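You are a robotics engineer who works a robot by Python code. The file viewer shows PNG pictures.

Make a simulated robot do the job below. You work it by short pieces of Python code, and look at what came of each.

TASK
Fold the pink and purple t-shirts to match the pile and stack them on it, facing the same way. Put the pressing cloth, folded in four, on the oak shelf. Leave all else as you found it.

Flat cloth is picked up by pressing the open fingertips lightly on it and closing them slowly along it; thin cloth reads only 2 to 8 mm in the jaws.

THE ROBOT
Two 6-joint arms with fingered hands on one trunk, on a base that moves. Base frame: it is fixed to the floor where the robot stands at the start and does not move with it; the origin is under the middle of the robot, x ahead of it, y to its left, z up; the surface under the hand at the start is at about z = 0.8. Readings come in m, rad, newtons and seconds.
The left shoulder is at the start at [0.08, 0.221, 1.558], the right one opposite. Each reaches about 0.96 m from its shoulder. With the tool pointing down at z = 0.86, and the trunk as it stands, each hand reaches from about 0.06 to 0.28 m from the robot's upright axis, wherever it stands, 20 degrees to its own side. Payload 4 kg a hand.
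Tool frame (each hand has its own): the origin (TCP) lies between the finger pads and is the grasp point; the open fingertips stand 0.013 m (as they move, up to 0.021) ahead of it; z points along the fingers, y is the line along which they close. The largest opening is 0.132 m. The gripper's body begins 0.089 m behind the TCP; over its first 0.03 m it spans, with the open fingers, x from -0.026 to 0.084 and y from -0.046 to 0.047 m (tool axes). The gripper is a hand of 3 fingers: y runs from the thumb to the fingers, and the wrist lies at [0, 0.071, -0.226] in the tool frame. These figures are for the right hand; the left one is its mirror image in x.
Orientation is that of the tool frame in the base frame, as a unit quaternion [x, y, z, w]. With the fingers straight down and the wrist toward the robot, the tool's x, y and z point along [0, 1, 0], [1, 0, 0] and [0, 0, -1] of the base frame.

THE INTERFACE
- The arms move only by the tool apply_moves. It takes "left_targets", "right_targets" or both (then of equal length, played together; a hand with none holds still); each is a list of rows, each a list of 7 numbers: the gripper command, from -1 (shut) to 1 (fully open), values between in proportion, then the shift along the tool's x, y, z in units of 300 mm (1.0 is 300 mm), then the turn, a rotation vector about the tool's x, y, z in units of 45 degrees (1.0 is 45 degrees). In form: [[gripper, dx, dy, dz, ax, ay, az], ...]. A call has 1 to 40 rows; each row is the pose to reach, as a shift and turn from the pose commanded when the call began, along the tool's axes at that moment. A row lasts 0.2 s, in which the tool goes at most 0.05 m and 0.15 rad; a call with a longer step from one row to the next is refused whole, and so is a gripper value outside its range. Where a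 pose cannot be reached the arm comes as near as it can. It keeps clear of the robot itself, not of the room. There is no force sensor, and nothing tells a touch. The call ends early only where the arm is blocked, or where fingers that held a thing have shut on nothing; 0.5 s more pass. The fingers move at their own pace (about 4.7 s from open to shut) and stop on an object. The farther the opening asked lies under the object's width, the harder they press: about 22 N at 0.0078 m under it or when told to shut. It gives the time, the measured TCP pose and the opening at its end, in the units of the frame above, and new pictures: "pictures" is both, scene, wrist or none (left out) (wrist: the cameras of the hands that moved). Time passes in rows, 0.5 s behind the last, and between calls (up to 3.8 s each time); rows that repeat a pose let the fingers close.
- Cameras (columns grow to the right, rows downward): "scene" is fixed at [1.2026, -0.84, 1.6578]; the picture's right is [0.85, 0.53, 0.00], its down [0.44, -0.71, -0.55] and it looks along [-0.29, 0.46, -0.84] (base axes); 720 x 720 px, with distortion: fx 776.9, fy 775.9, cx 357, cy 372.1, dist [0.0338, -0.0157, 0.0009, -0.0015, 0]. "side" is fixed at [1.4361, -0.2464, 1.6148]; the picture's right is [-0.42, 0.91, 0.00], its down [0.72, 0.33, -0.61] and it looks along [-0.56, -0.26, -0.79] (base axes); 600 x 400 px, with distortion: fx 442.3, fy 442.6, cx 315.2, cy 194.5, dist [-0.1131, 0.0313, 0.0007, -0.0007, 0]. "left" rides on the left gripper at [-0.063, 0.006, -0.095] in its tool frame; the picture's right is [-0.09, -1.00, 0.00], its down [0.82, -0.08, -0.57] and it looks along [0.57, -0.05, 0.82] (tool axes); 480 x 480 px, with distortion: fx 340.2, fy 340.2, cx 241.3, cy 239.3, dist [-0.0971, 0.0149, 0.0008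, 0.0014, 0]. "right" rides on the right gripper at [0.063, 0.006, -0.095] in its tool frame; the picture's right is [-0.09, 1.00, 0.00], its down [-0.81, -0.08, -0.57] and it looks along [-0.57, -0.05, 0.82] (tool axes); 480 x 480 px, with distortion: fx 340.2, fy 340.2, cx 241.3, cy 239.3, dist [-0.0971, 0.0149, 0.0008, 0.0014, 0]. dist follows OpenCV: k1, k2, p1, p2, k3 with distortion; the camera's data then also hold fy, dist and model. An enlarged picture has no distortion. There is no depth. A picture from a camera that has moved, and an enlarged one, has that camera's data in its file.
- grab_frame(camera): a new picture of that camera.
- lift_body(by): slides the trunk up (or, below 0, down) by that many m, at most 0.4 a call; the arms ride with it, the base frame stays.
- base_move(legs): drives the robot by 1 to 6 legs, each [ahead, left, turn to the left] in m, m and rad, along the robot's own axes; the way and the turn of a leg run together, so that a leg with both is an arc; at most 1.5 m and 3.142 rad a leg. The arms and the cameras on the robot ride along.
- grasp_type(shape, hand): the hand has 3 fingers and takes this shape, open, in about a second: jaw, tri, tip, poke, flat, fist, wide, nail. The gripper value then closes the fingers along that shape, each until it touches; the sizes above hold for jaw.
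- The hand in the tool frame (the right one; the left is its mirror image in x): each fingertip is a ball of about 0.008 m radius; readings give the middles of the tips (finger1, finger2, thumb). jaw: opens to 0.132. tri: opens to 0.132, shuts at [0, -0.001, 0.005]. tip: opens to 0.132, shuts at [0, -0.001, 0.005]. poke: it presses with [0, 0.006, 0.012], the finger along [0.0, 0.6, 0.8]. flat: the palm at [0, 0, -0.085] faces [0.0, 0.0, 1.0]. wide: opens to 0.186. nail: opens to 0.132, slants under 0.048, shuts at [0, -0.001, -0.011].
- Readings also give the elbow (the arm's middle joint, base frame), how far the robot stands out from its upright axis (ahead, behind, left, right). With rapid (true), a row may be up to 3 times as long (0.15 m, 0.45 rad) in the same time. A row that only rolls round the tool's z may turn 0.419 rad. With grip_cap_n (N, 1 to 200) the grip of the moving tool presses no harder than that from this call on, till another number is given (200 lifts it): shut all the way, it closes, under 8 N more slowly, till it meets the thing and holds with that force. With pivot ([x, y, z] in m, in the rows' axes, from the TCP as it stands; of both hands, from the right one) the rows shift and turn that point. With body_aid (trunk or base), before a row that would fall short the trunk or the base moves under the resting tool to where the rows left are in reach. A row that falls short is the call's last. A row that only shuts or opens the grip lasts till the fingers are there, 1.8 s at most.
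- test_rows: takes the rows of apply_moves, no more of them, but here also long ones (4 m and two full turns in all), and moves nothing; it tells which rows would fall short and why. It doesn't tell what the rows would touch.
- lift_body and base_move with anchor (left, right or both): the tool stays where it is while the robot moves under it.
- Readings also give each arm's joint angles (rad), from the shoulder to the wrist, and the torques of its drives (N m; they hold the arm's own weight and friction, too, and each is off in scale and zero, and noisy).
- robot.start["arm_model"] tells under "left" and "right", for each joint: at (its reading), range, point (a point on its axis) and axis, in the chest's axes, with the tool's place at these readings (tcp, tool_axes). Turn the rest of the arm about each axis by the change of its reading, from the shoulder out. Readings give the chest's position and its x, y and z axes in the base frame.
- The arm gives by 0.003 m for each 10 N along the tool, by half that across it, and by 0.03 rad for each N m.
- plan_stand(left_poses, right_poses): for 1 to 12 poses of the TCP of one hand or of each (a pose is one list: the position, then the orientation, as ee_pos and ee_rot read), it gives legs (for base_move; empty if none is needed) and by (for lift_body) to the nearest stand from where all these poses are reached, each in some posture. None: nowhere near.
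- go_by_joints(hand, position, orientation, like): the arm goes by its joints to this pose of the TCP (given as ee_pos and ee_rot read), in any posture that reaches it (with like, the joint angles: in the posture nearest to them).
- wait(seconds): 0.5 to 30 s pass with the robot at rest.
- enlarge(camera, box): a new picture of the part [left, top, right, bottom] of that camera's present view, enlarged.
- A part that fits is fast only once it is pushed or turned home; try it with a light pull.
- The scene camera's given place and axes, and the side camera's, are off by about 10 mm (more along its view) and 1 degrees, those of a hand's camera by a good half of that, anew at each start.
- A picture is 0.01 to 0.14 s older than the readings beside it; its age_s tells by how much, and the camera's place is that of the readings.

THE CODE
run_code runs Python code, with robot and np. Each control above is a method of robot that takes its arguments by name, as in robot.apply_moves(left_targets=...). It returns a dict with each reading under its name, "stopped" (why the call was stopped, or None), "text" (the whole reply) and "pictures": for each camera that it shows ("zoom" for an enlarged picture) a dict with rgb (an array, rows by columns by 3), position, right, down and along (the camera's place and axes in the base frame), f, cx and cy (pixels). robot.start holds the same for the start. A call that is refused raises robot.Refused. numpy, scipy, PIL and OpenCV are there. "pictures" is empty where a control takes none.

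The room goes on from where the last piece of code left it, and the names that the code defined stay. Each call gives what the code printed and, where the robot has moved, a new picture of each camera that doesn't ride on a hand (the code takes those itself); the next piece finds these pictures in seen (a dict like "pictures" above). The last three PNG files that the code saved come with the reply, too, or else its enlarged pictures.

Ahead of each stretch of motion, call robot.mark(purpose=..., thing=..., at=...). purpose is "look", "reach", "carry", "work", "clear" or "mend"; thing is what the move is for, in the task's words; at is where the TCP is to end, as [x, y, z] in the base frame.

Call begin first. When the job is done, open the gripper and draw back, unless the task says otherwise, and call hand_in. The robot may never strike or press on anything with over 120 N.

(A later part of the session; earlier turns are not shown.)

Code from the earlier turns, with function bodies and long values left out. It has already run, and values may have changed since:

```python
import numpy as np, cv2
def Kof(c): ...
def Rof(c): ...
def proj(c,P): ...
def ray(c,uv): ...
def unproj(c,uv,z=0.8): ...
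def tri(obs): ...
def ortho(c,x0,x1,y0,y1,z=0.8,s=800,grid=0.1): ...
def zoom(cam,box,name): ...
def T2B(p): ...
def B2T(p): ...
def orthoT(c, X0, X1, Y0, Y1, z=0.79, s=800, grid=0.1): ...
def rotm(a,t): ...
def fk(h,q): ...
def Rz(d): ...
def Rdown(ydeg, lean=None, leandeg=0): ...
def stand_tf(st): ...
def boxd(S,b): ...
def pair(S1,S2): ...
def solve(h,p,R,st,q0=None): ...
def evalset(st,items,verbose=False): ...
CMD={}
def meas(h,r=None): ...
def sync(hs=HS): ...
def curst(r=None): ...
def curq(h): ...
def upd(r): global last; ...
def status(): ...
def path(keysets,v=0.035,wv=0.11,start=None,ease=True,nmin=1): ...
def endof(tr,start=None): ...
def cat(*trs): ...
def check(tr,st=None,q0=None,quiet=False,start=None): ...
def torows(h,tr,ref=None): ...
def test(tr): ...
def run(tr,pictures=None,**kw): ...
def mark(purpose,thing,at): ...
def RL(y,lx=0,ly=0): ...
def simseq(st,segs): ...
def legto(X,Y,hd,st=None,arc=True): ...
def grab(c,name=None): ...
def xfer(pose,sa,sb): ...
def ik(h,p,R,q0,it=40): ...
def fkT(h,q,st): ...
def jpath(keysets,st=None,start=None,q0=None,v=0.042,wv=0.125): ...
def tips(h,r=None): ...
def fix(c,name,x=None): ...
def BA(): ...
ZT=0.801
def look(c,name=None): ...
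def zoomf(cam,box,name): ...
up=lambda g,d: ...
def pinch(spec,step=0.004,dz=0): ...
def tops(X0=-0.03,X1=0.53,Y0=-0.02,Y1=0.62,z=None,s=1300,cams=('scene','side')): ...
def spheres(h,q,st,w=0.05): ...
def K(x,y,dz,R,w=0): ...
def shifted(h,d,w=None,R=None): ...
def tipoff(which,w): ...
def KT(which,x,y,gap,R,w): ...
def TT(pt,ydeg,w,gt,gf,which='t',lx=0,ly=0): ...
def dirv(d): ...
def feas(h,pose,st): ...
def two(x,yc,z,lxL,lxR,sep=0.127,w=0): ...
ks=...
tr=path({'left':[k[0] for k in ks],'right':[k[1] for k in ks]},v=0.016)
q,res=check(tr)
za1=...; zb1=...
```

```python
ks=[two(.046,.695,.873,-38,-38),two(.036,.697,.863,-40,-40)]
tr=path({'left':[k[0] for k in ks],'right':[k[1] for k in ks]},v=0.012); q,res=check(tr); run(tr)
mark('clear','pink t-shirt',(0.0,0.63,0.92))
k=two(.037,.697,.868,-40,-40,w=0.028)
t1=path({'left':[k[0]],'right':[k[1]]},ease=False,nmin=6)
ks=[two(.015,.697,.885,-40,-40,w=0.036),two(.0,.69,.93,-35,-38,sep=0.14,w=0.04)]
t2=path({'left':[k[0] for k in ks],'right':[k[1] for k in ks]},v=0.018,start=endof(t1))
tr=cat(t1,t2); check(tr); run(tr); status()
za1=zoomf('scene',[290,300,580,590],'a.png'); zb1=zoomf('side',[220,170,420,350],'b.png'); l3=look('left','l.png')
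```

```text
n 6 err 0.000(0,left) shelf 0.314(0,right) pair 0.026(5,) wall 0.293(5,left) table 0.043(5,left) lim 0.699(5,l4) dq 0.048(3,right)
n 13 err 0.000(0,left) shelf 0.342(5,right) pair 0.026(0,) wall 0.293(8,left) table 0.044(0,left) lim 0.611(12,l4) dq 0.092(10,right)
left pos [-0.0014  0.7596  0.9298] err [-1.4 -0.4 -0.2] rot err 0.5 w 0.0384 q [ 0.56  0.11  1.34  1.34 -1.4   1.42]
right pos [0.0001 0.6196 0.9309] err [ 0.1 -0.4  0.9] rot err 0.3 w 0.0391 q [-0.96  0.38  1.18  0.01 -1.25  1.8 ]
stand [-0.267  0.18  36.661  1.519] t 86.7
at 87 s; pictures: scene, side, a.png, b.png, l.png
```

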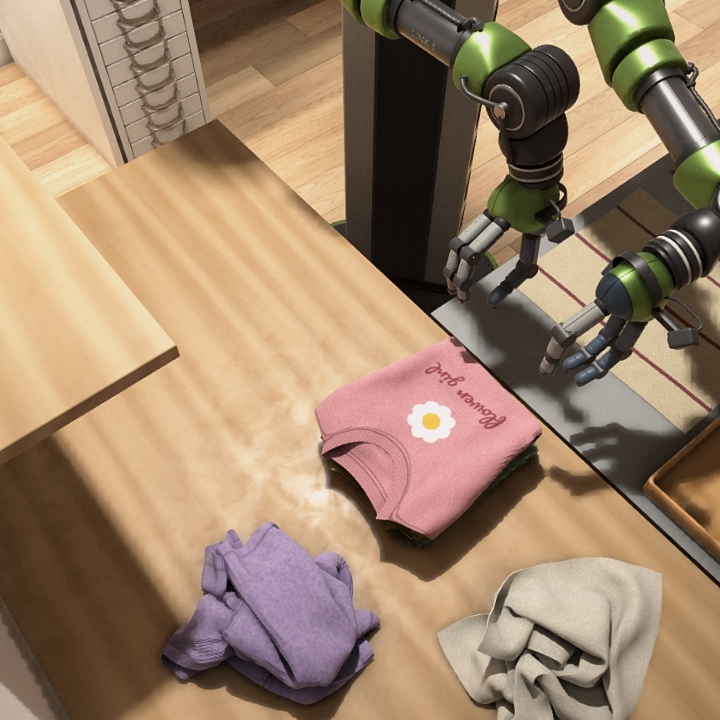

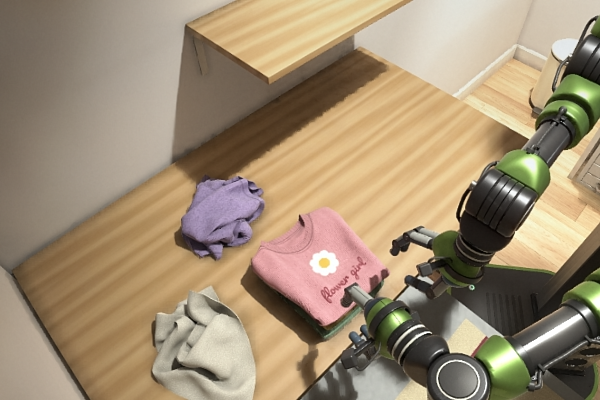

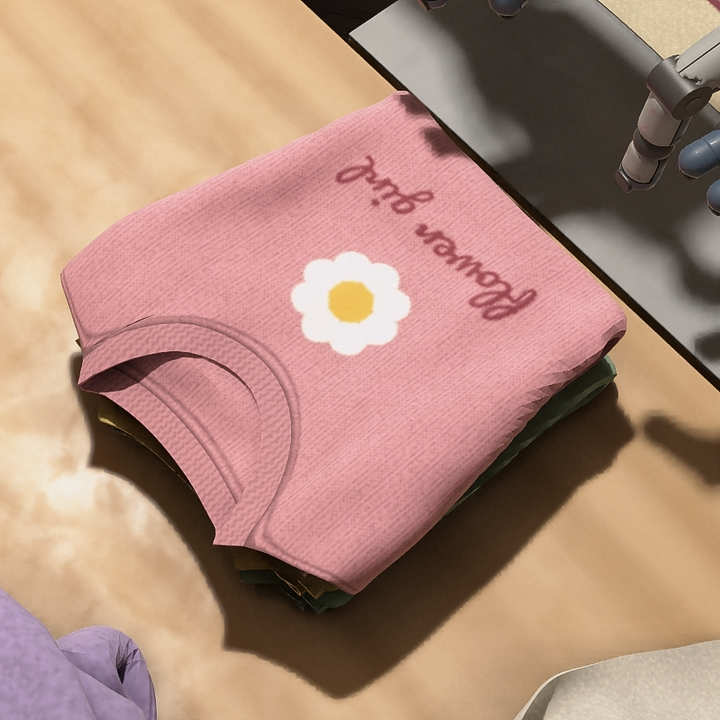

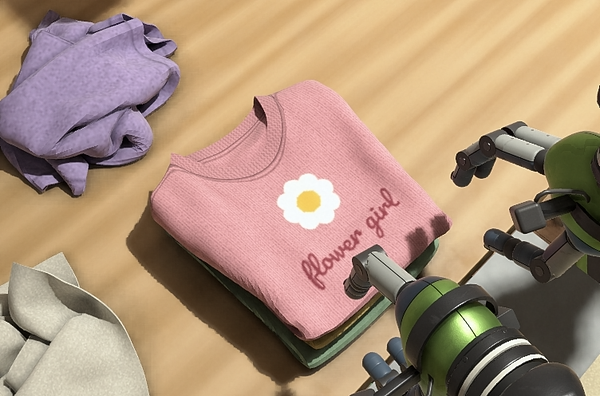

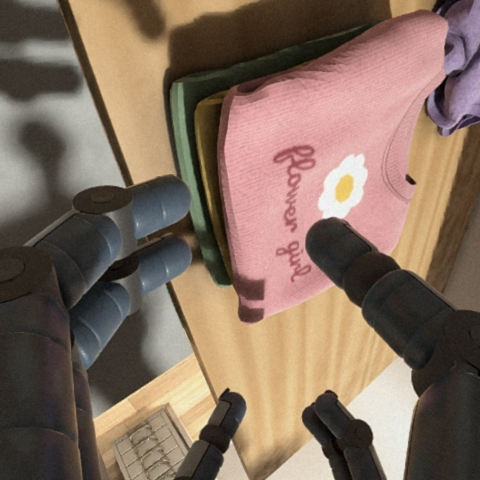

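```python
for nm,a,b in [('tipR',(80,383),(255,97)),('tipL',(214,543),(171,154)),('shL',(352,595),(152,201)),('flower',(351,301),(308,201)),('foldR',(400,92),(451,228)),('foldL',(626,325),(308,338))]:
    p,e=tri([(za1,a),(zb1,b)]); print(nm,B2T(p),np.round(e[0],4))
pa=zoomf('scene',[150,500,390,720],'a.png'); pb=zoomf('side',[165,165,285,270],'b.png'); 
pc=zoomf('left',[380,0,480,140],'c.png')
```

```text
tipR [0.2548 0.6357 0.8479] 0.0006
tipL [0.2593 0.74   0.8562] 0.0013
shL [0.2294 0.7927 0.8636] 0.0041
flower [0.1313 0.6877 0.8599] 0.0009
foldR [0.0251 0.6106 0.8495] 0.0033
foldL [0.0415 0.7805 0.8645] 0.0011
at 87 s; pictures: a.png, b.png, c.png
```

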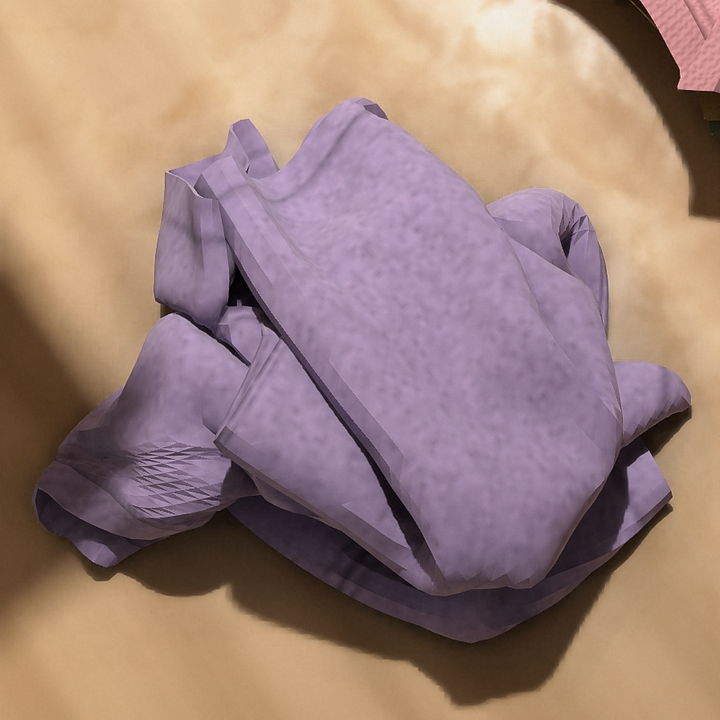

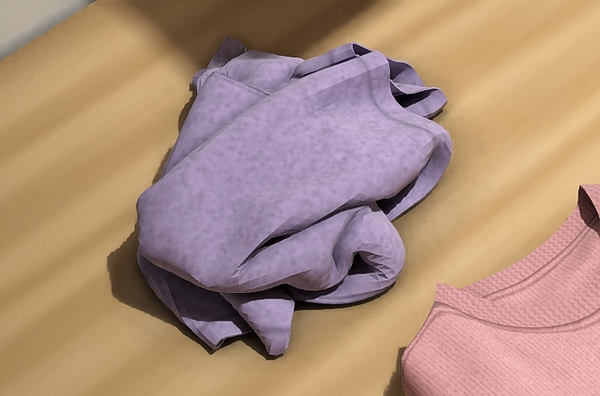

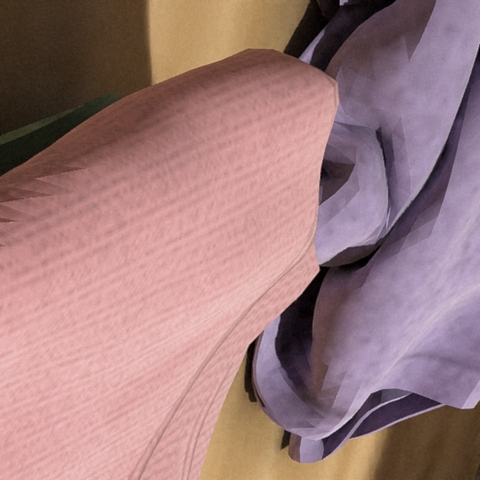

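```python
pa2=zoomf('scene',[185,510,305,670],'a.png'); pb2=zoomf('side',[190,168,270,222],'b.png')
for nm,a,b in [('A',(203,178),(385,55)),('hem fold',(358,100),(448,138)),('loop',(245,120),(446,98)),('c',(165,172),(355,45)),('B',(215,440),(212,72)),('cuff',(35,490),(228,38)),('tip',(691,405),(275,357)),('cc',(671,495),(213,350))]:
    p,e=tri([(pa,a),(pb,b)]); print(nm,B2T(p),np.round(e[0],4))
orthoT(pa,0.27,0.57,0.6,0.9,z=0.85,s=2400,grid=0.05).save('c.png')
```

```text
A [0.4125 0.6528 0.8469] 0.0013
hem fold [0.3486 0.6582 0.8283] 0.0002
loop [0.3843 0.6309 0.8115] 0.0001
c [0.4236 0.6572 0.8607] 0.0073
B [0.4615 0.7408 0.8668] 0.0003
cuff [0.5184 0.6998 0.817 ] 0.0003
tip [0.3184 0.8188 0.8009] 0.0002
cc [0.3449 0.8403 0.8048] 0.001
at 87 s; pictures: a.png, b.png, c.png
```

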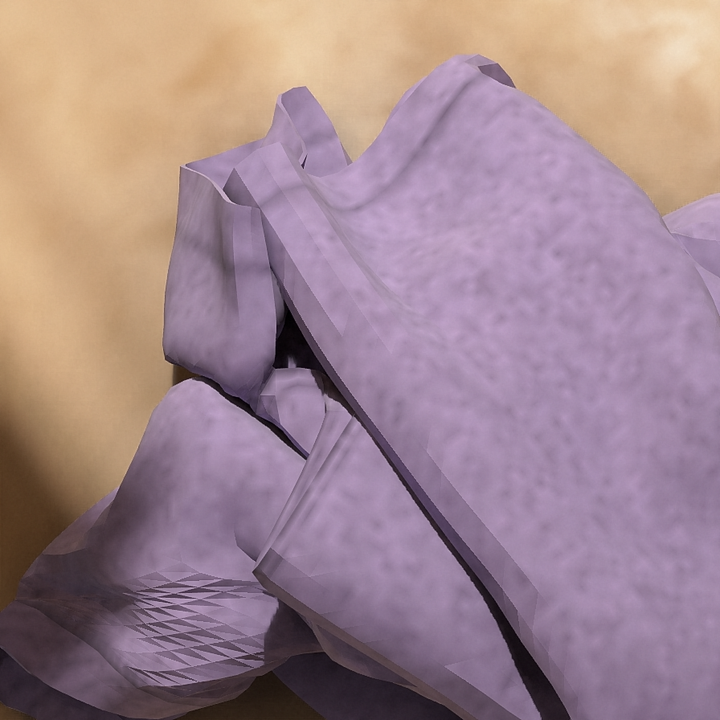

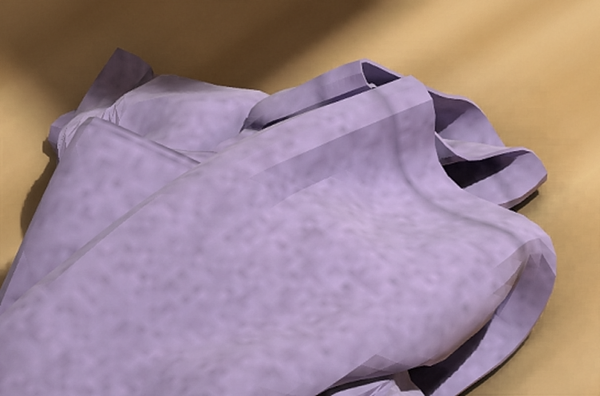

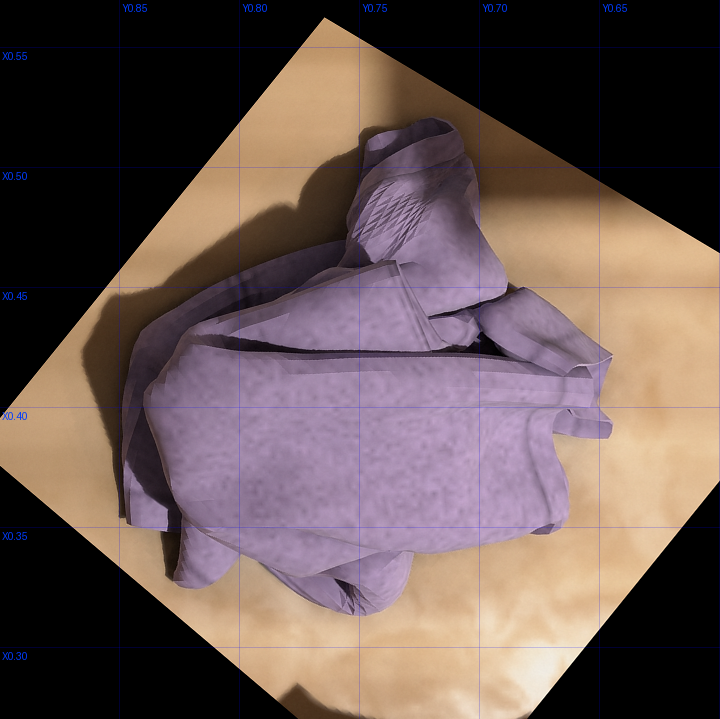

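```python
st=(*curst()[:3],1.40)
pre=K(.37,.635,.115,RL(-100,-30,-12),.04)
print(feas('right',pre,st),feas('right',K(.40,.66,.04,RL(-100,-28,-12)),st),feas('left',CMD['left'],st),feas('right',CMD['right'],st))
mark('reach','purple t-shirt',(0.40,0.66,0.845))
upd(robot.lift_body(by=1.40-curst()[3],anchor='both')); sync()
tr=path({'right':[K(.18,.60,.15,RL(-60,-34,-10),.04),pre]},v=0.04,wv=0.12); q,res=check(tr)
if res['err']<1e-3 and res['shelf']>0.005:
    run(tr); status(); r4=look('right','r.png'); r4z=zoomf('right',[60,60,340,340],'a.png')
```

```text
0.55/5 X2 0.52/4 0.42/4
n 15 err 0.000(0,right) shelf 0.039(12,right) pair 0.042(0,) wall 0.227(14,right) table 0.105(14,right) lim 0.438(0,r4) dq 0.125(12,right)
left pos [-0.0005  0.7598  0.9299] err [-0.1 -0.4 -0.5] rot err 0.0 w 0.0384 q [ 0.56  0.1   1.7   1.29 -1.48  1.75]
right pos [0.3698 0.6341 0.9146] err [-0.2 -0.9 -1.4] rot err 0.3 w 0.0393 q [-0.33  0.54  1.09  0.12 -0.56  2.46]
stand [-0.267  0.18  36.661  1.404] t 92.7
at 93 s; pictures: scene, side, r.png, a.png
```

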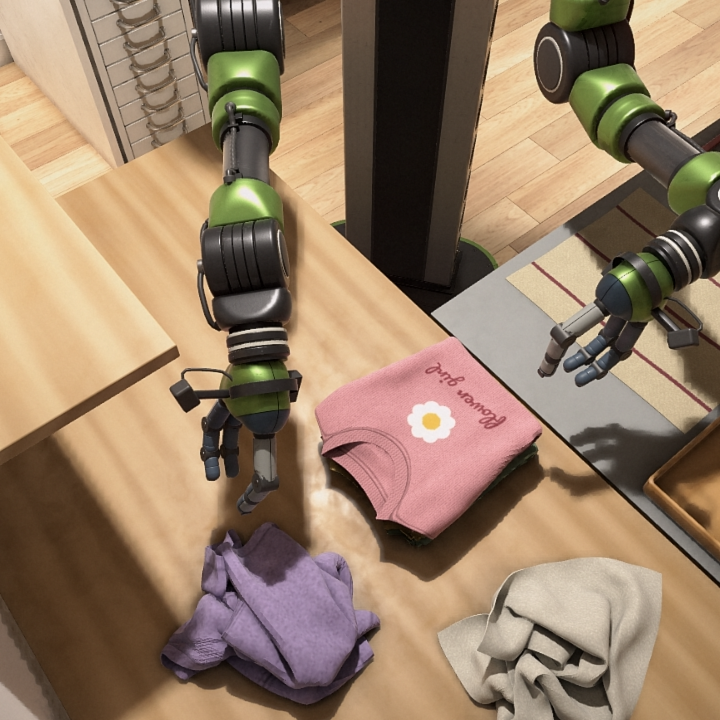

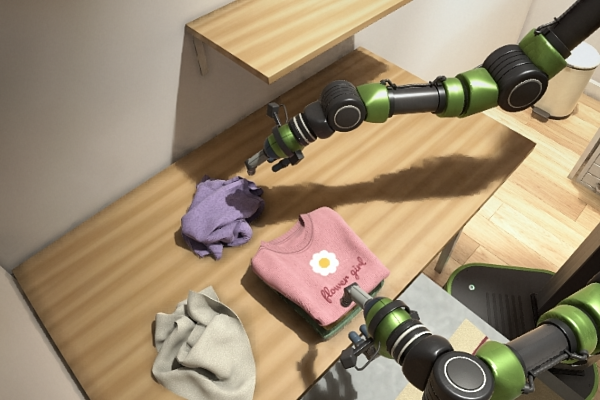

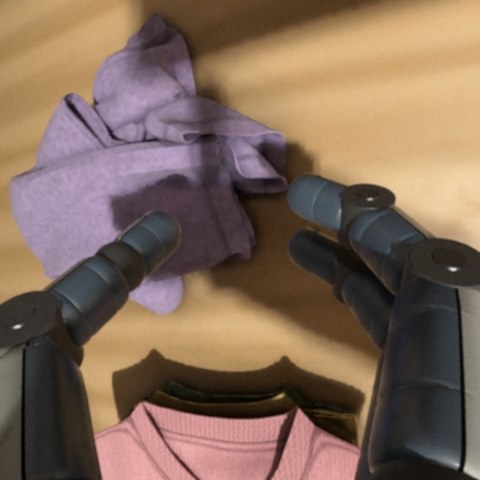

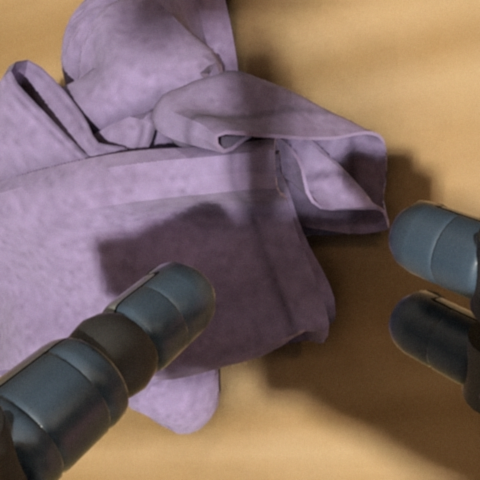

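```python
for nm,a,b,c in [('A',(225,185),(415,78),(276,142)),('A2',(282,142),(432,100),(280,190)),('fold',(260,205),(365,60),(220,140)),('loop1',(180,165),(470,100),(385,140)),('loop2',(292,90),(545,170),(386,228)),('in',(305,165),(440,140),(305,192)),('hemfold',(470,55),(550,245),(330,315)),('B',(255,570),(92,118),(20,65))]:
    p,e=tri([(pa2,a),(pb2,b),(r4z,c)]); print(nm,B2T(p),np.round(e,4))
for lx,ly in ((-28,-12),(-28,-25),(-35,-20)):
  for cz in (1.404,1.36,1.33): print(lx,ly,cz,feas('right',K(.398,.665,.035,RL(-95,lx,ly)),(*curst()[:3],cz)))
```

```text
A [0.4175 0.6557 0.8519] [0.0011 0.0039 0.0044]
A2 [0.4022 0.6575 0.855 ] [0.0018 0.0014 0.0031]
fold [0.4177 0.67   0.8698] [0.0042 0.0019 0.0044]
loop1 [0.421  0.6292 0.8136] [0.0016 0.0014 0.0016]
loop2 [0.3865 0.6313 0.811 ] [0.0014 0.0021 0.0027]
in [0.4013 0.657  0.8351] [0.0041 0.0006 0.0045]
hemfold [0.3525 0.6567 0.8252] [0.0048 0.0015 0.0061]
B [0.4622 0.7407 0.8684] [0.0007 0.0026 0.0031]
-28 -12 1.404 X2
-28 -12 1.36 0.52/2
-28 -12 1.33 0.70/2
-28 -25 1.404 X2
-28 -25 1.36 0.65/2
-28 -25 1.33 0.81/2
-35 -20 1.404 X2
-35 -20 1.36 0.65/2
-35 -20 1.33 0.81/2
at 93 s; pictures: none, as the robot has not moved
```

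```python
upd(robot.lift_body(by=-0.045)); sync(); 
print(CMD['left'][0],CMD['right'][0])
Rg=RL(-93,-24,-24)
g=(np.array([0.400,0.671,0.847]),Rg,0.04)
tr=path({'right':[(g[0]+[-0.012,-0.018,0.016],Rg,0.04),g]},v=0.012); q,res=check(tr)
if res['err']<1e-3 and res['shelf']>0.003:
    run(tr); status(); r4=look('right','r.png'); pa3=zoomf('scene',[175,490,315,650],'a.png'); pb3=zoomf('side',[200,150,300,222],'b.png')
```

```text
[-0.0005  0.7599  0.8856] [0.37   0.6345 0.8702]
n 7 err 0.000(2,right) shelf 0.051(3,right) pair 0.262(0,) wall 0.182(6,right) table 0.030(6,right) lim 0.594(0,r5) dq 0.282(2,right)
left pos [-0.0007  0.7597  0.8849] err [-0.1 -0.3 -0.7] rot err 0.0 w 0.0384 q [ 0.56  0.1   1.71  1.29 -1.49  1.76]
right pos [0.4003 0.6708 0.846 ] err [ 0.3 -0.2 -1. ] rot err 0.3 w 0.0393 q [-0.24  0.7   0.72  0.99 -0.43  1.64]
stand [-0.267  0.18  36.661  1.356] t 95.9
at 96 s; pictures: scene, side, r.png, a.png, b.png
```

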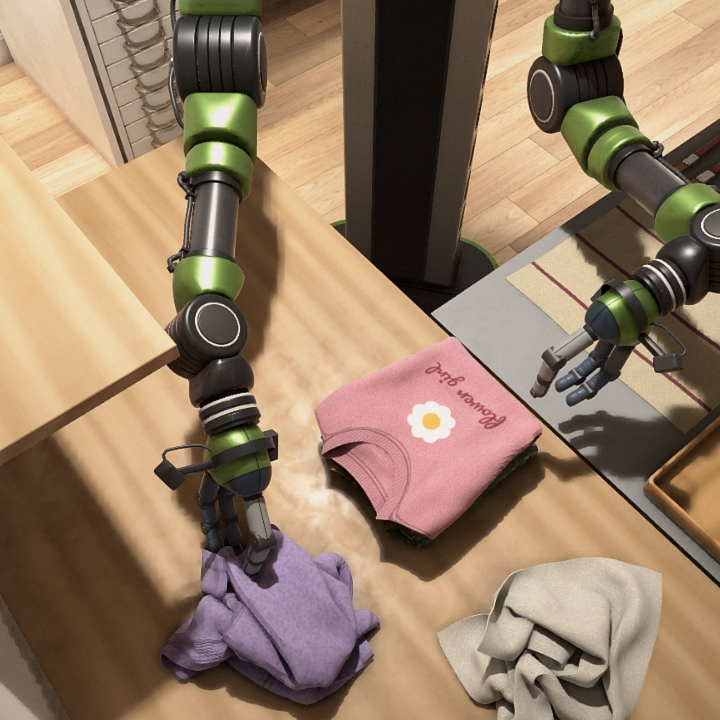

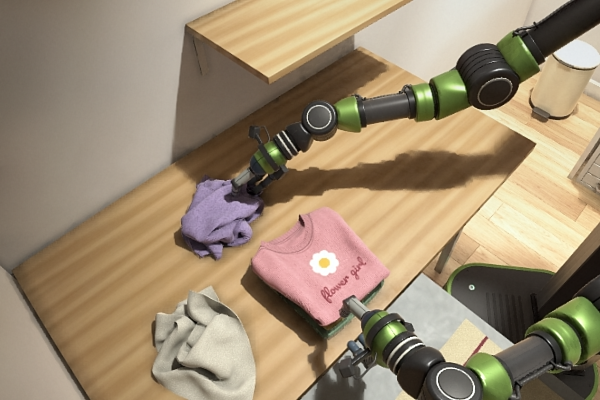

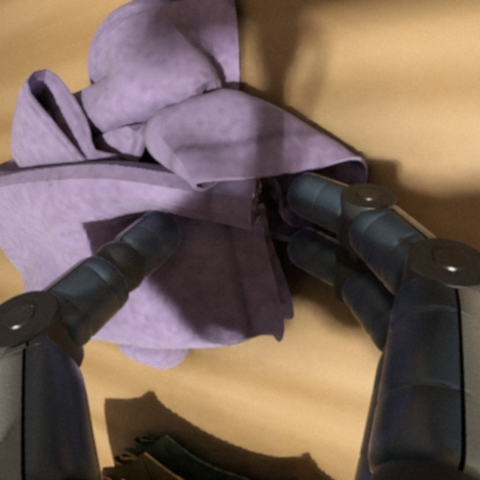

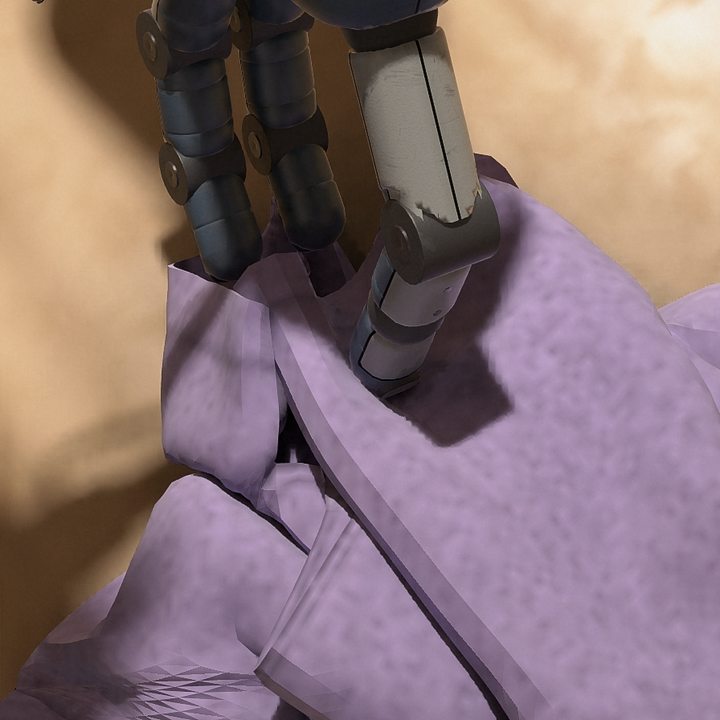

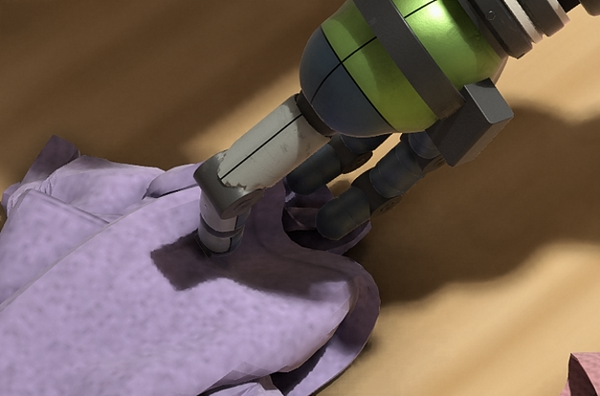

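```python
p,R,w=CMD['right']
tr={'right':[(p+np.array([-0.003,0.002,-0.002])*min(1,k/4),R,0.04*(1-k/8)) for k in range(1,9)]}; tr['right']+=[tr['right'][-1]]*2
run(tr,grip_cap_n=18); status()
mark('carry','purple t-shirt',(0.2,0.35,1.2))
t2=path({'right':[(np.array([0.385,0.655,0.90]),RL(-93,-30,-22),0),(np.array([0.36,0.63,0.95]),RL(-90,-36,-20),0)]},v=0.02); check(t2); run(t2); status()
r4=look('right','r.png'); pa3=zoomf('scene',[130,420,400,720],'a.png'); pb3=zoomf('side',[165,120,320,270],'b.png')
```

```text
left pos [-0.0007  0.7597  0.8849] err [-0.1 -0.3 -0.7] rot err 0.0 w 0.0384 q [ 0.56  0.1   1.71  1.29 -1.49  1.76]
right pos [0.3974 0.6729 0.8441] err [ 0.4 -0.1 -0.9] rot err 0.2 w 0.004 q [-0.24  0.7   0.71  1.   -0.42  1.63]
stand [-0.267  0.18  36.661  1.356] t 98.8
n 9 err 0.000(0,right) shelf 0.016(8,right) pair 0.266(8,) wall 0.187(0,right) table 0.035(0,right) lim 0.677(0,r2) dq 0.144(2,right)
left pos [-0.0006  0.7597  0.8849] err [-0.  -0.2 -0.7] rot err 0.0 w 0.0384 q [ 0.56  0.1   1.71  1.29 -1.49  1.76]
right pos [0.36   0.6292 0.9489] err [ 0.  -0.8 -1.1] rot err 0.5 w 0.0036 q [-0.31  0.45  1.41  0.3  -0.7   2.16]
stand [-0.267  0.18  36.661  1.356] t 101.1
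at 102 s; pictures: scene, side, r.png, a.png, b.png
```

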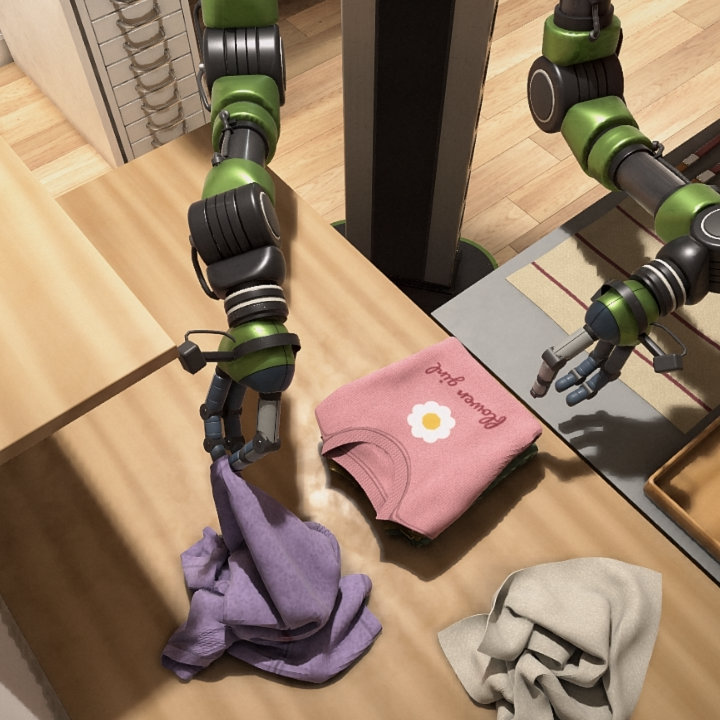

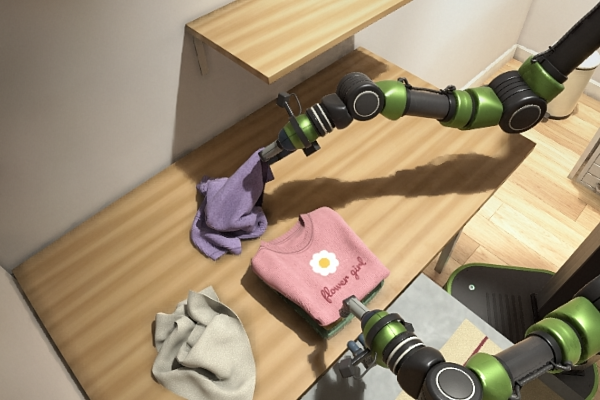

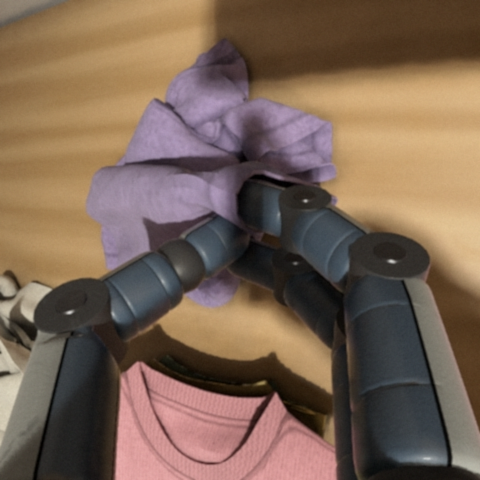

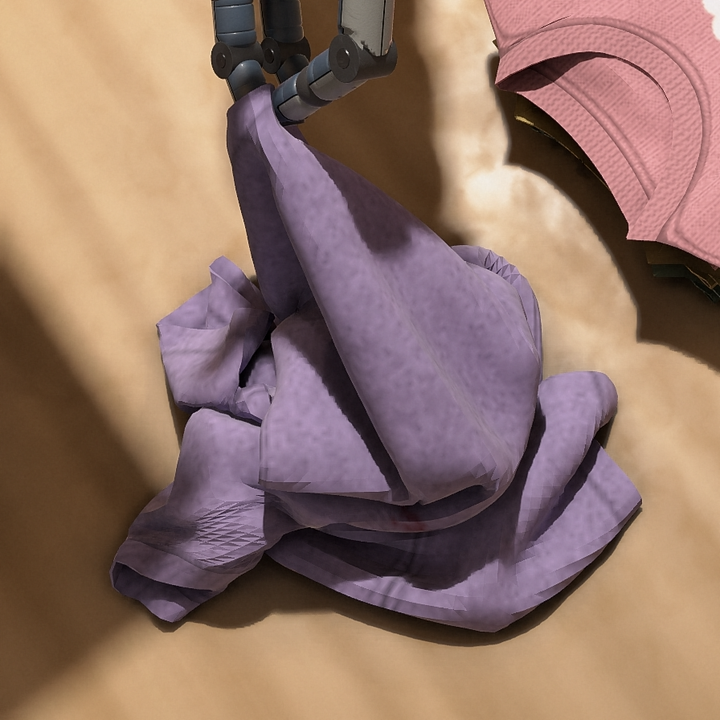

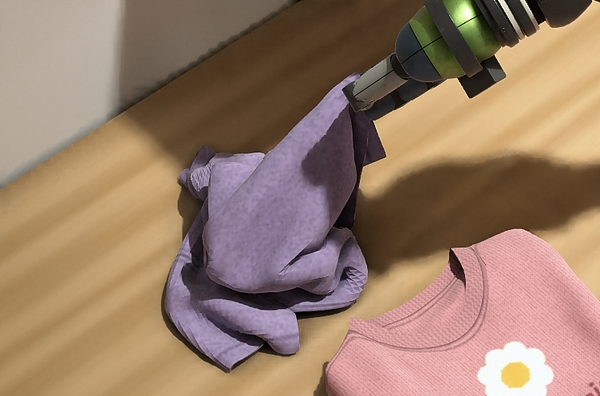

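```python
tr=path({'right':[K(.37,.52,.125,RL(-90,-42,-14)),K(.38,.33,.115,RL(-90,-42,-5)),K(.36,.19,.12,RL(-90,-40,0))]},v=0.035); q,res=check(tr)
if res['err']<1e-3 and res['shelf']>0.005:
    run(tr); status()
    pa3=zoomf('scene',[60,250,380,640],'a.png'); pb3=zoomf('side',[220,60,440,230],'b.png')
s0=curst()
for cz in (1.45,1.58):
  for P in ((.2,.3,.42),(.22,.4,.45),(.15,.15,.40)):
    print(cz,P,[(o,feas('right',K(*P,RL(*o)),(*s0[:3],cz))) for o in ((-90,-40,0),(-90,-55,-20),(-90,-30,-40),(-120,-40,-20),(-90,0,-60),(-90,-70,0))])
```

```text
n 15 err 0.000(0,right) shelf 0.018(0,right) pair 0.269(0,) wall 0.231(9,right) table 0.083(0,left) lim 0.373(14,r2) dq 0.081(12,right)
left pos [-0.0003  0.7593  0.8851] err [ 0.2 -0.7 -0.5] rot err 0.1 w 0.0384 q [ 0.56  0.1   1.7   1.29 -1.49  1.76]
right pos [0.3603 0.189  0.9187] err [ 0.3 -1.  -2.3] rot err 0.5 w 0.0036 q [ 0.42 -0.18  2.19  0.58 -1.25  1.58]
stand [-0.267  0.18  36.661  1.356] t 105.6
1.45 (0.2, 0.3, 0.42) [((-90, -40, 0), 'X2'), ((-90, -55, -20), 'X2'), ((-90, -30, -40), 'X2'), ((-120, -40, -20), 'X2'), ((-90, 0, -60), '0.15/2'), ((-90, -70, 0), 'X2')]
1.45 (0.22, 0.4, 0.45) [((-90, -40, 0), '0.12/2'), ((-90, -55, -20), 'X2'), ((-90, -30, -40), 'X2'), ((-120, -40, -20), 'X2'), ((-90, 0, -60), '0.22/2'), ((-90, -70, 0), '0.11/2')]
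1.45 (0.15, 0.15, 0.4) [((-90, -40, 0), 'X2'), ((-90, -55, -20), 'X2'), ((-90, -30, -40), 'X2'), ((-120, -40, -20), 'X2'), ((-90, 0, -60), '0.14/4'), ((-90, -70, 0), 'X2')]
1.58 (0.2, 0.3, 0.42) [((-90, -40, 0), '0.03/2'), ((-90, -55, -20), '0.08/2'), ((-90, -30, -40), '0.13/2'), ((-120, -40, -20), '0.05/2'), ((-90, 0, -60), '0.43/2'), ((-90, -70, 0), '0.19/2')]
1.58 (0.22, 0.4, 0.45) [((-90, -40, 0), '0.23/2'), ((-90, -55, -20), '0.19/2'), ((-90, -30, -40), '0.20/2'), ((-120, -40, -20), '0.02/5'), ((-90, 0, -60), '0.46/2'), ((-90, -70, 0), '0.34/2')]
1.58 (0.15, 0.15, 0.4) [((-90, -40, 0), 'X2'), ((-90, -55, -20), '0.03/2'), ((-90, -30, -40), '0.05/4'), ((-120, -40, -20), 'X2'), ((-90, 0, -60), 'X4'), ((-90, -70, 0), 'X5')]
at 106 s; pictures: scene, side, a.png, b.png
```

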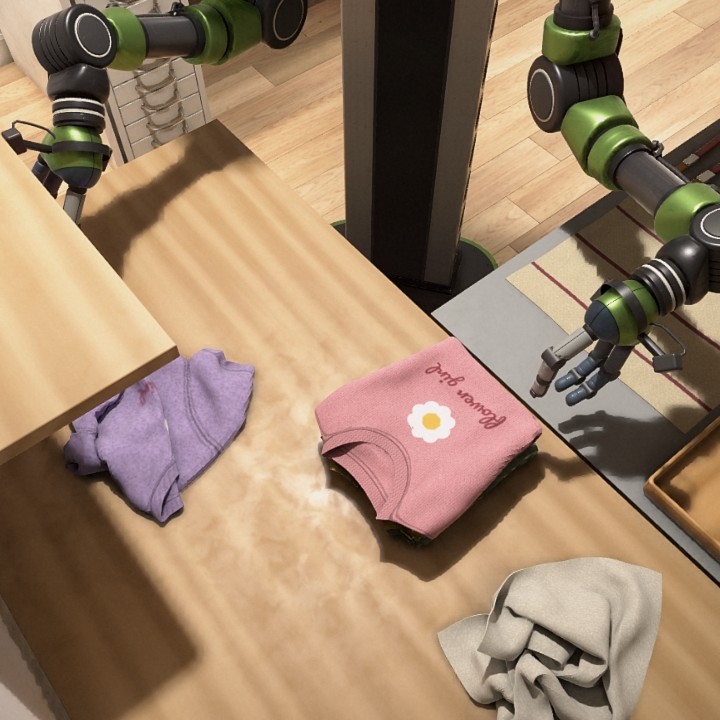

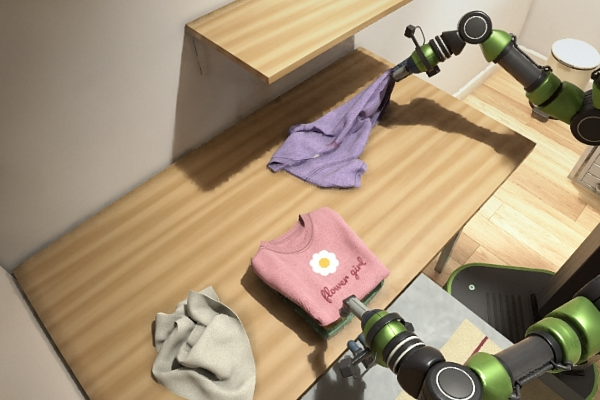

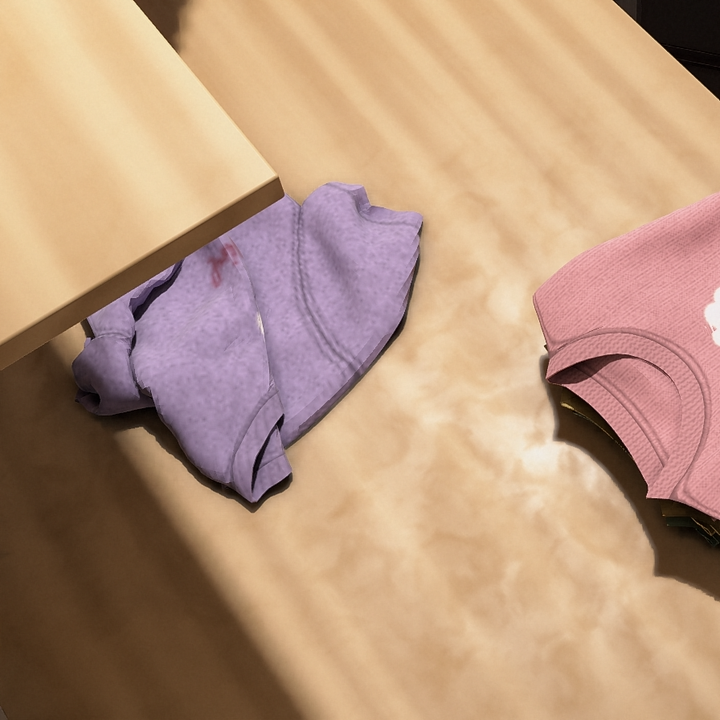

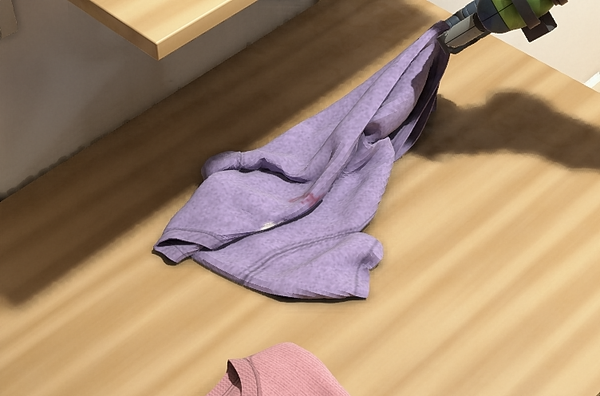

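```python
pb4=zoomf('side',[335,65,415,140],'a.png'); r4=look('right','r.png')
orthoT(pb3,0.2,0.6,0.1,0.62,z=0.815,s=1600,grid=0.05).save('b.png')
```

```text
at 106 s; pictures: a.png, r.png, b.png
```

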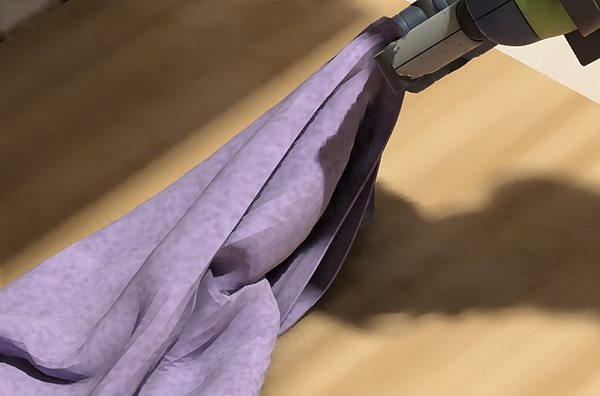

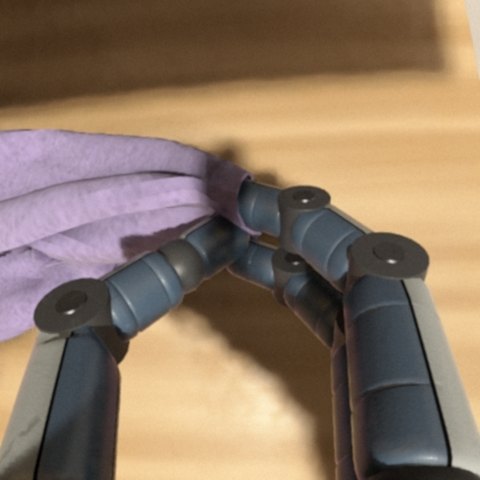

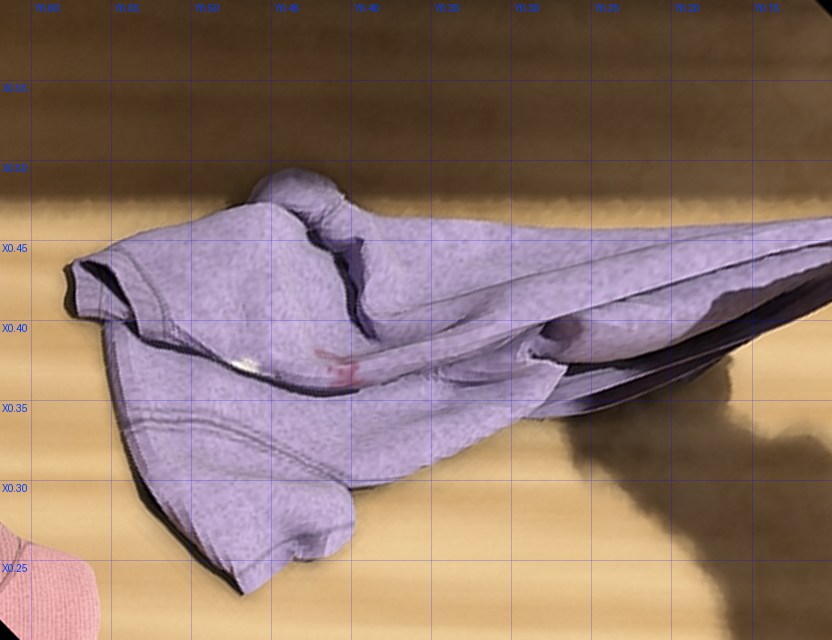

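```python
mark('work','purple t-shirt',(0.19,0.30,1.25))
tr=path({'right':[K(.29,.19,.15,RL(-90,-33,-20)),K(.19,.27,.225,RL(-90,-8,-55))]},v=0.03); q,res=check(tr)
if res['err']<1e-3 and res['shelf']>0.005:
    run(tr); upd(robot.lift_body(by=1.58-curst()[3])); sync(); status()
    pa3=zoomf('scene',[60,60,400,460],'a.png'); pb3=zoomf('side',[290,0,500,210],'b.png'); l4=look('left','l.png')
```

```text
n 12 err 0.000(0,right) shelf 0.039(0,right) pair 0.304(8,) wall 0.257(0,right) table 0.083(0,left) lim 0.213(6,r2) dq 0.143(2,right)
left pos [-0.0007  0.76    1.1084] err [0. 0. 0.] rot err 0.0 w 0.0384 q [ 0.56  0.1   1.7   1.29 -1.49  1.76]
right pos [0.1907 0.2694 1.2472] err [0. 0. 0.] rot err 0.0 w 0.0027 q [ 0.67 -0.34  2.32  1.64 -1.51  1.87]
stand [-0.267  0.18  36.661  1.58 ] t 111.8
at 112 s; pictures: scene, side, a.png, b.png, l.png
```

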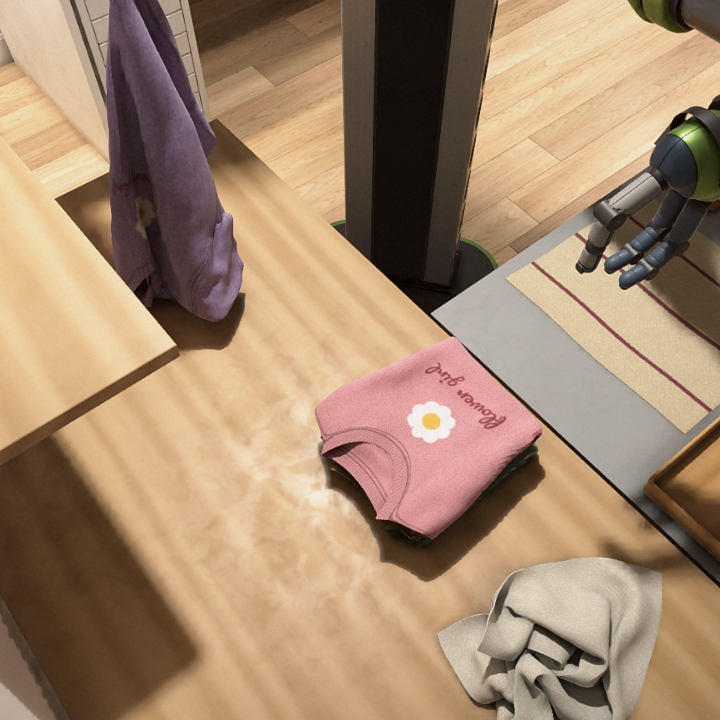

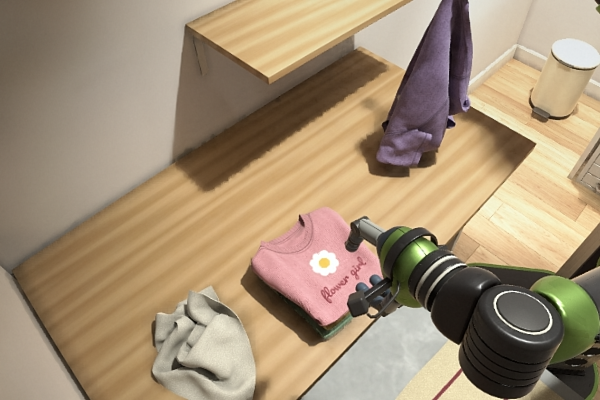

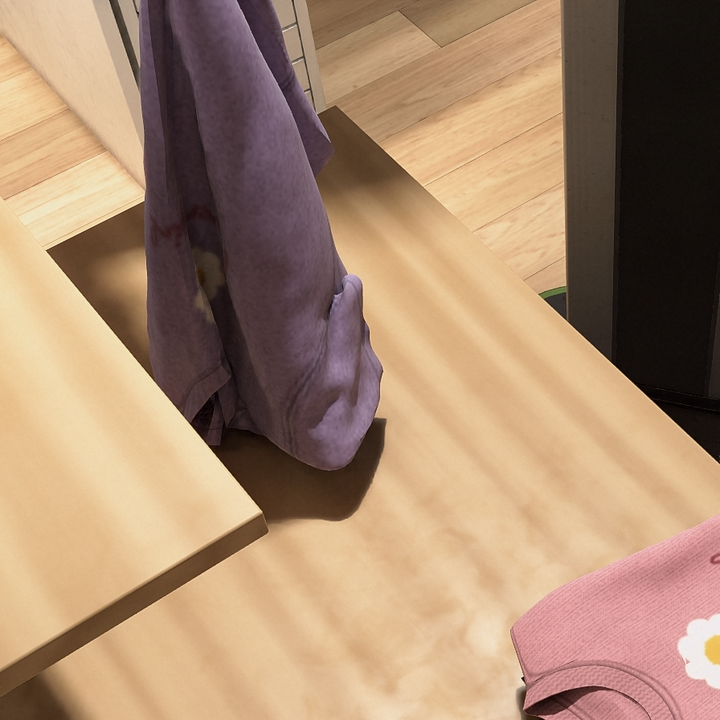

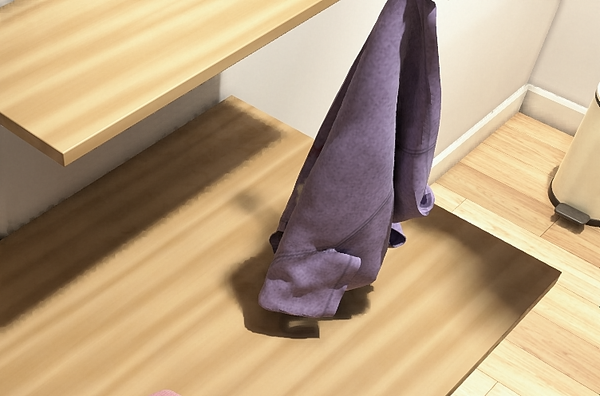

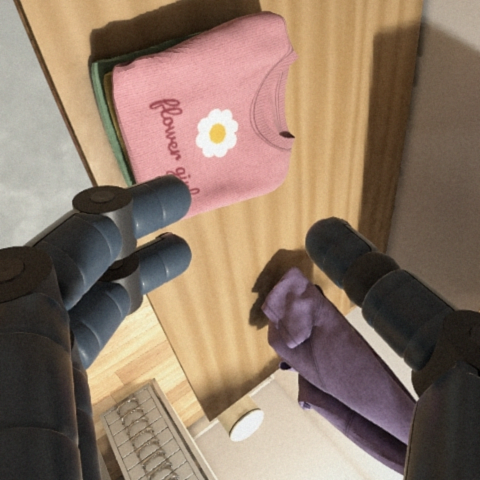

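```python
pa4=zoomf('scene',[130,20,280,260],'a.png'); pb4=zoomf('side',[400,0,500,140],'b.png'); lz=zoomf('left',[250,300,430,480],'c.png')
```

```text
at 113 s; pictures: a.png, b.png, c.png
```

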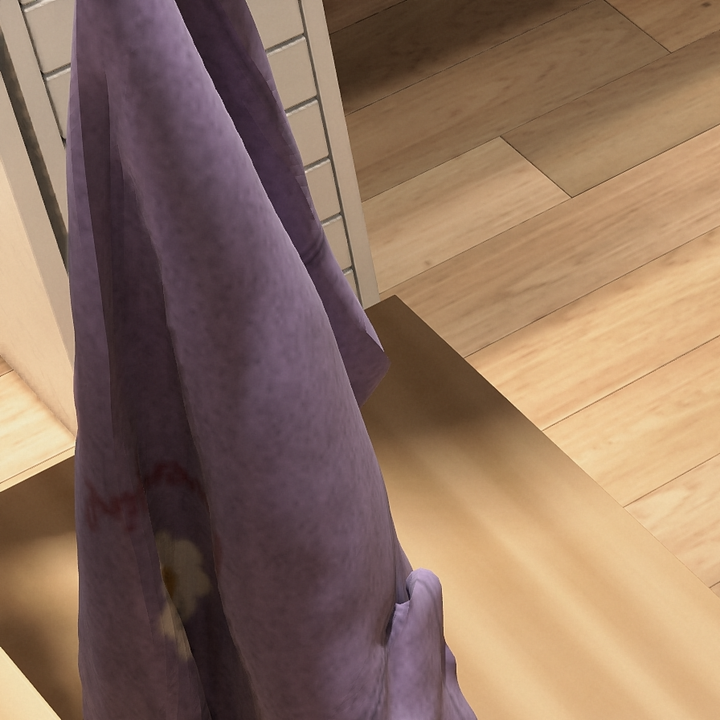

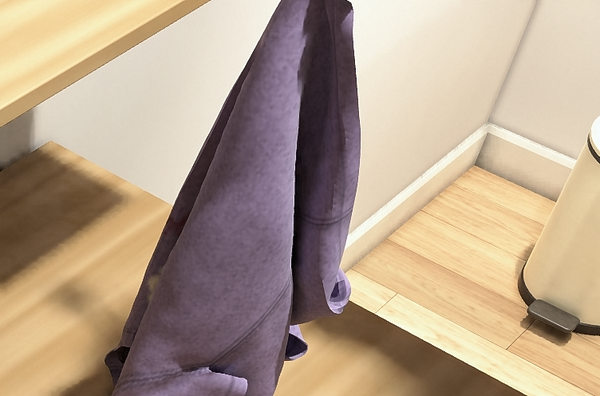

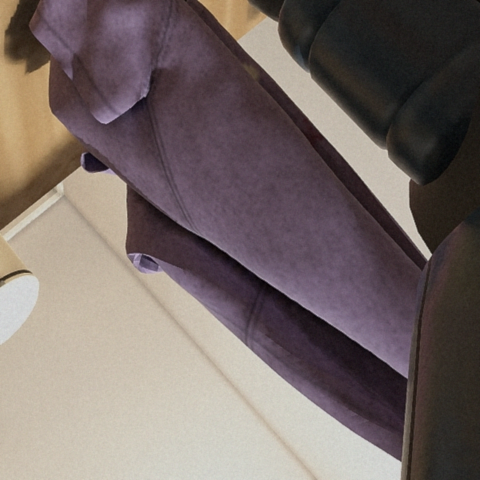

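```python
for nm,o in [('cuff1',[(pa4,(388,365)),(pb4,(349,287)),(lz,(137,268))]),('seam1',[(pa4,(322,243)),(pb4,(349,217)),(lz,(250,345))]),('bit',[(pb4,(300,352)),(lz,(85,162))]),('cuff2',[(pa4,(425,570)),(pb4,(247,380)),(lz,(105,123))]),('low',[(pa3,(335,470)),(pb3,(265,305))]),('collar',[(pa3,(215,445)),(pb3,(275,245))])]:
    p,e=tri(o); print(nm,B2T(p),np.round(e,4))
r4=look('right','r.png')
```

```text
cuff1 [0.1253 0.245  0.9935] [0.012  0.0104 0.0036]
seam1 [0.143  0.2541 1.0683] [0.0103 0.0042 0.0074]
bit [0.1548 0.2214 0.9019] [0.0008 0.0008]
cuff2 [0.1563 0.3097 0.928 ] [0.0014 0.0001 0.0013]
low [0.2398 0.3856 0.8358] [0.0013 0.0013]
collar [0.2961 0.3057 0.8439] [0.0099 0.0099]
at 113 s; pictures: r.png
```

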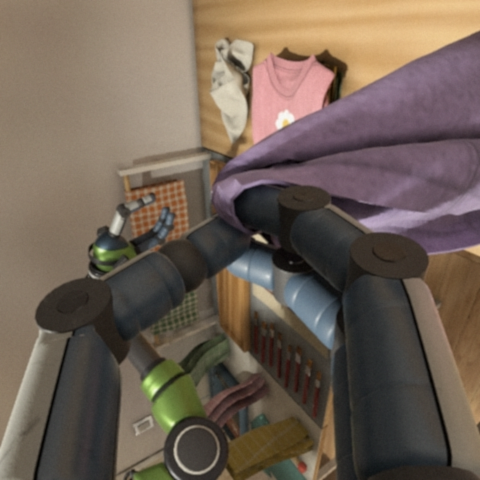

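```python
mark('reach','purple t-shirt',(0.15,0.22,0.91))
pre=(np.array([0.065,0.215,0.935]),RL(90,-62,0),0.05)
tr=jpath({'left':[(np.array([0.0,0.45,1.02]),RL(120,-50,0),0.05),pre]}); q,res=check(tr); test(tr)
if res['err']<1e-3 and res['pair']>0.005:
    run(tr); status(); l5=look('left','l.png'); pb5=zoomf('side',[400,40,520,180],'b.png')
```

```text
n 18 err 0.000(15,left) shelf 0.173(0,right) pair 0.174(17,) wall 0.302(0,left) table 0.123(17,left) lim 0.523(0,l4) dq 0.193(12,left)
every row is in reach
left fingertips at the last pose, as now bent (base frame): [[0.653, -0.206, 0.942], [0.658, -0.194, 0.921], [0.602, -0.179, 0.932]]
left pos [0.0634 0.2152 0.9339] err [-1.6  0.2 -1.1] rot err 0.5 w 0.0487 q [-1.17 -0.28  1.45  1.67 -0.22  0.14]
right pos [0.191  0.2687 1.2481] err [ 0.3 -0.6  0.9] rot err 0.1 w 0.0027 q [ 0.67 -0.34  2.33  1.64 -1.51  1.87]
stand [-0.267  0.18  36.661  1.58 ] t 118.1
at 118 s; pictures: scene, side, l.png, b.png
```

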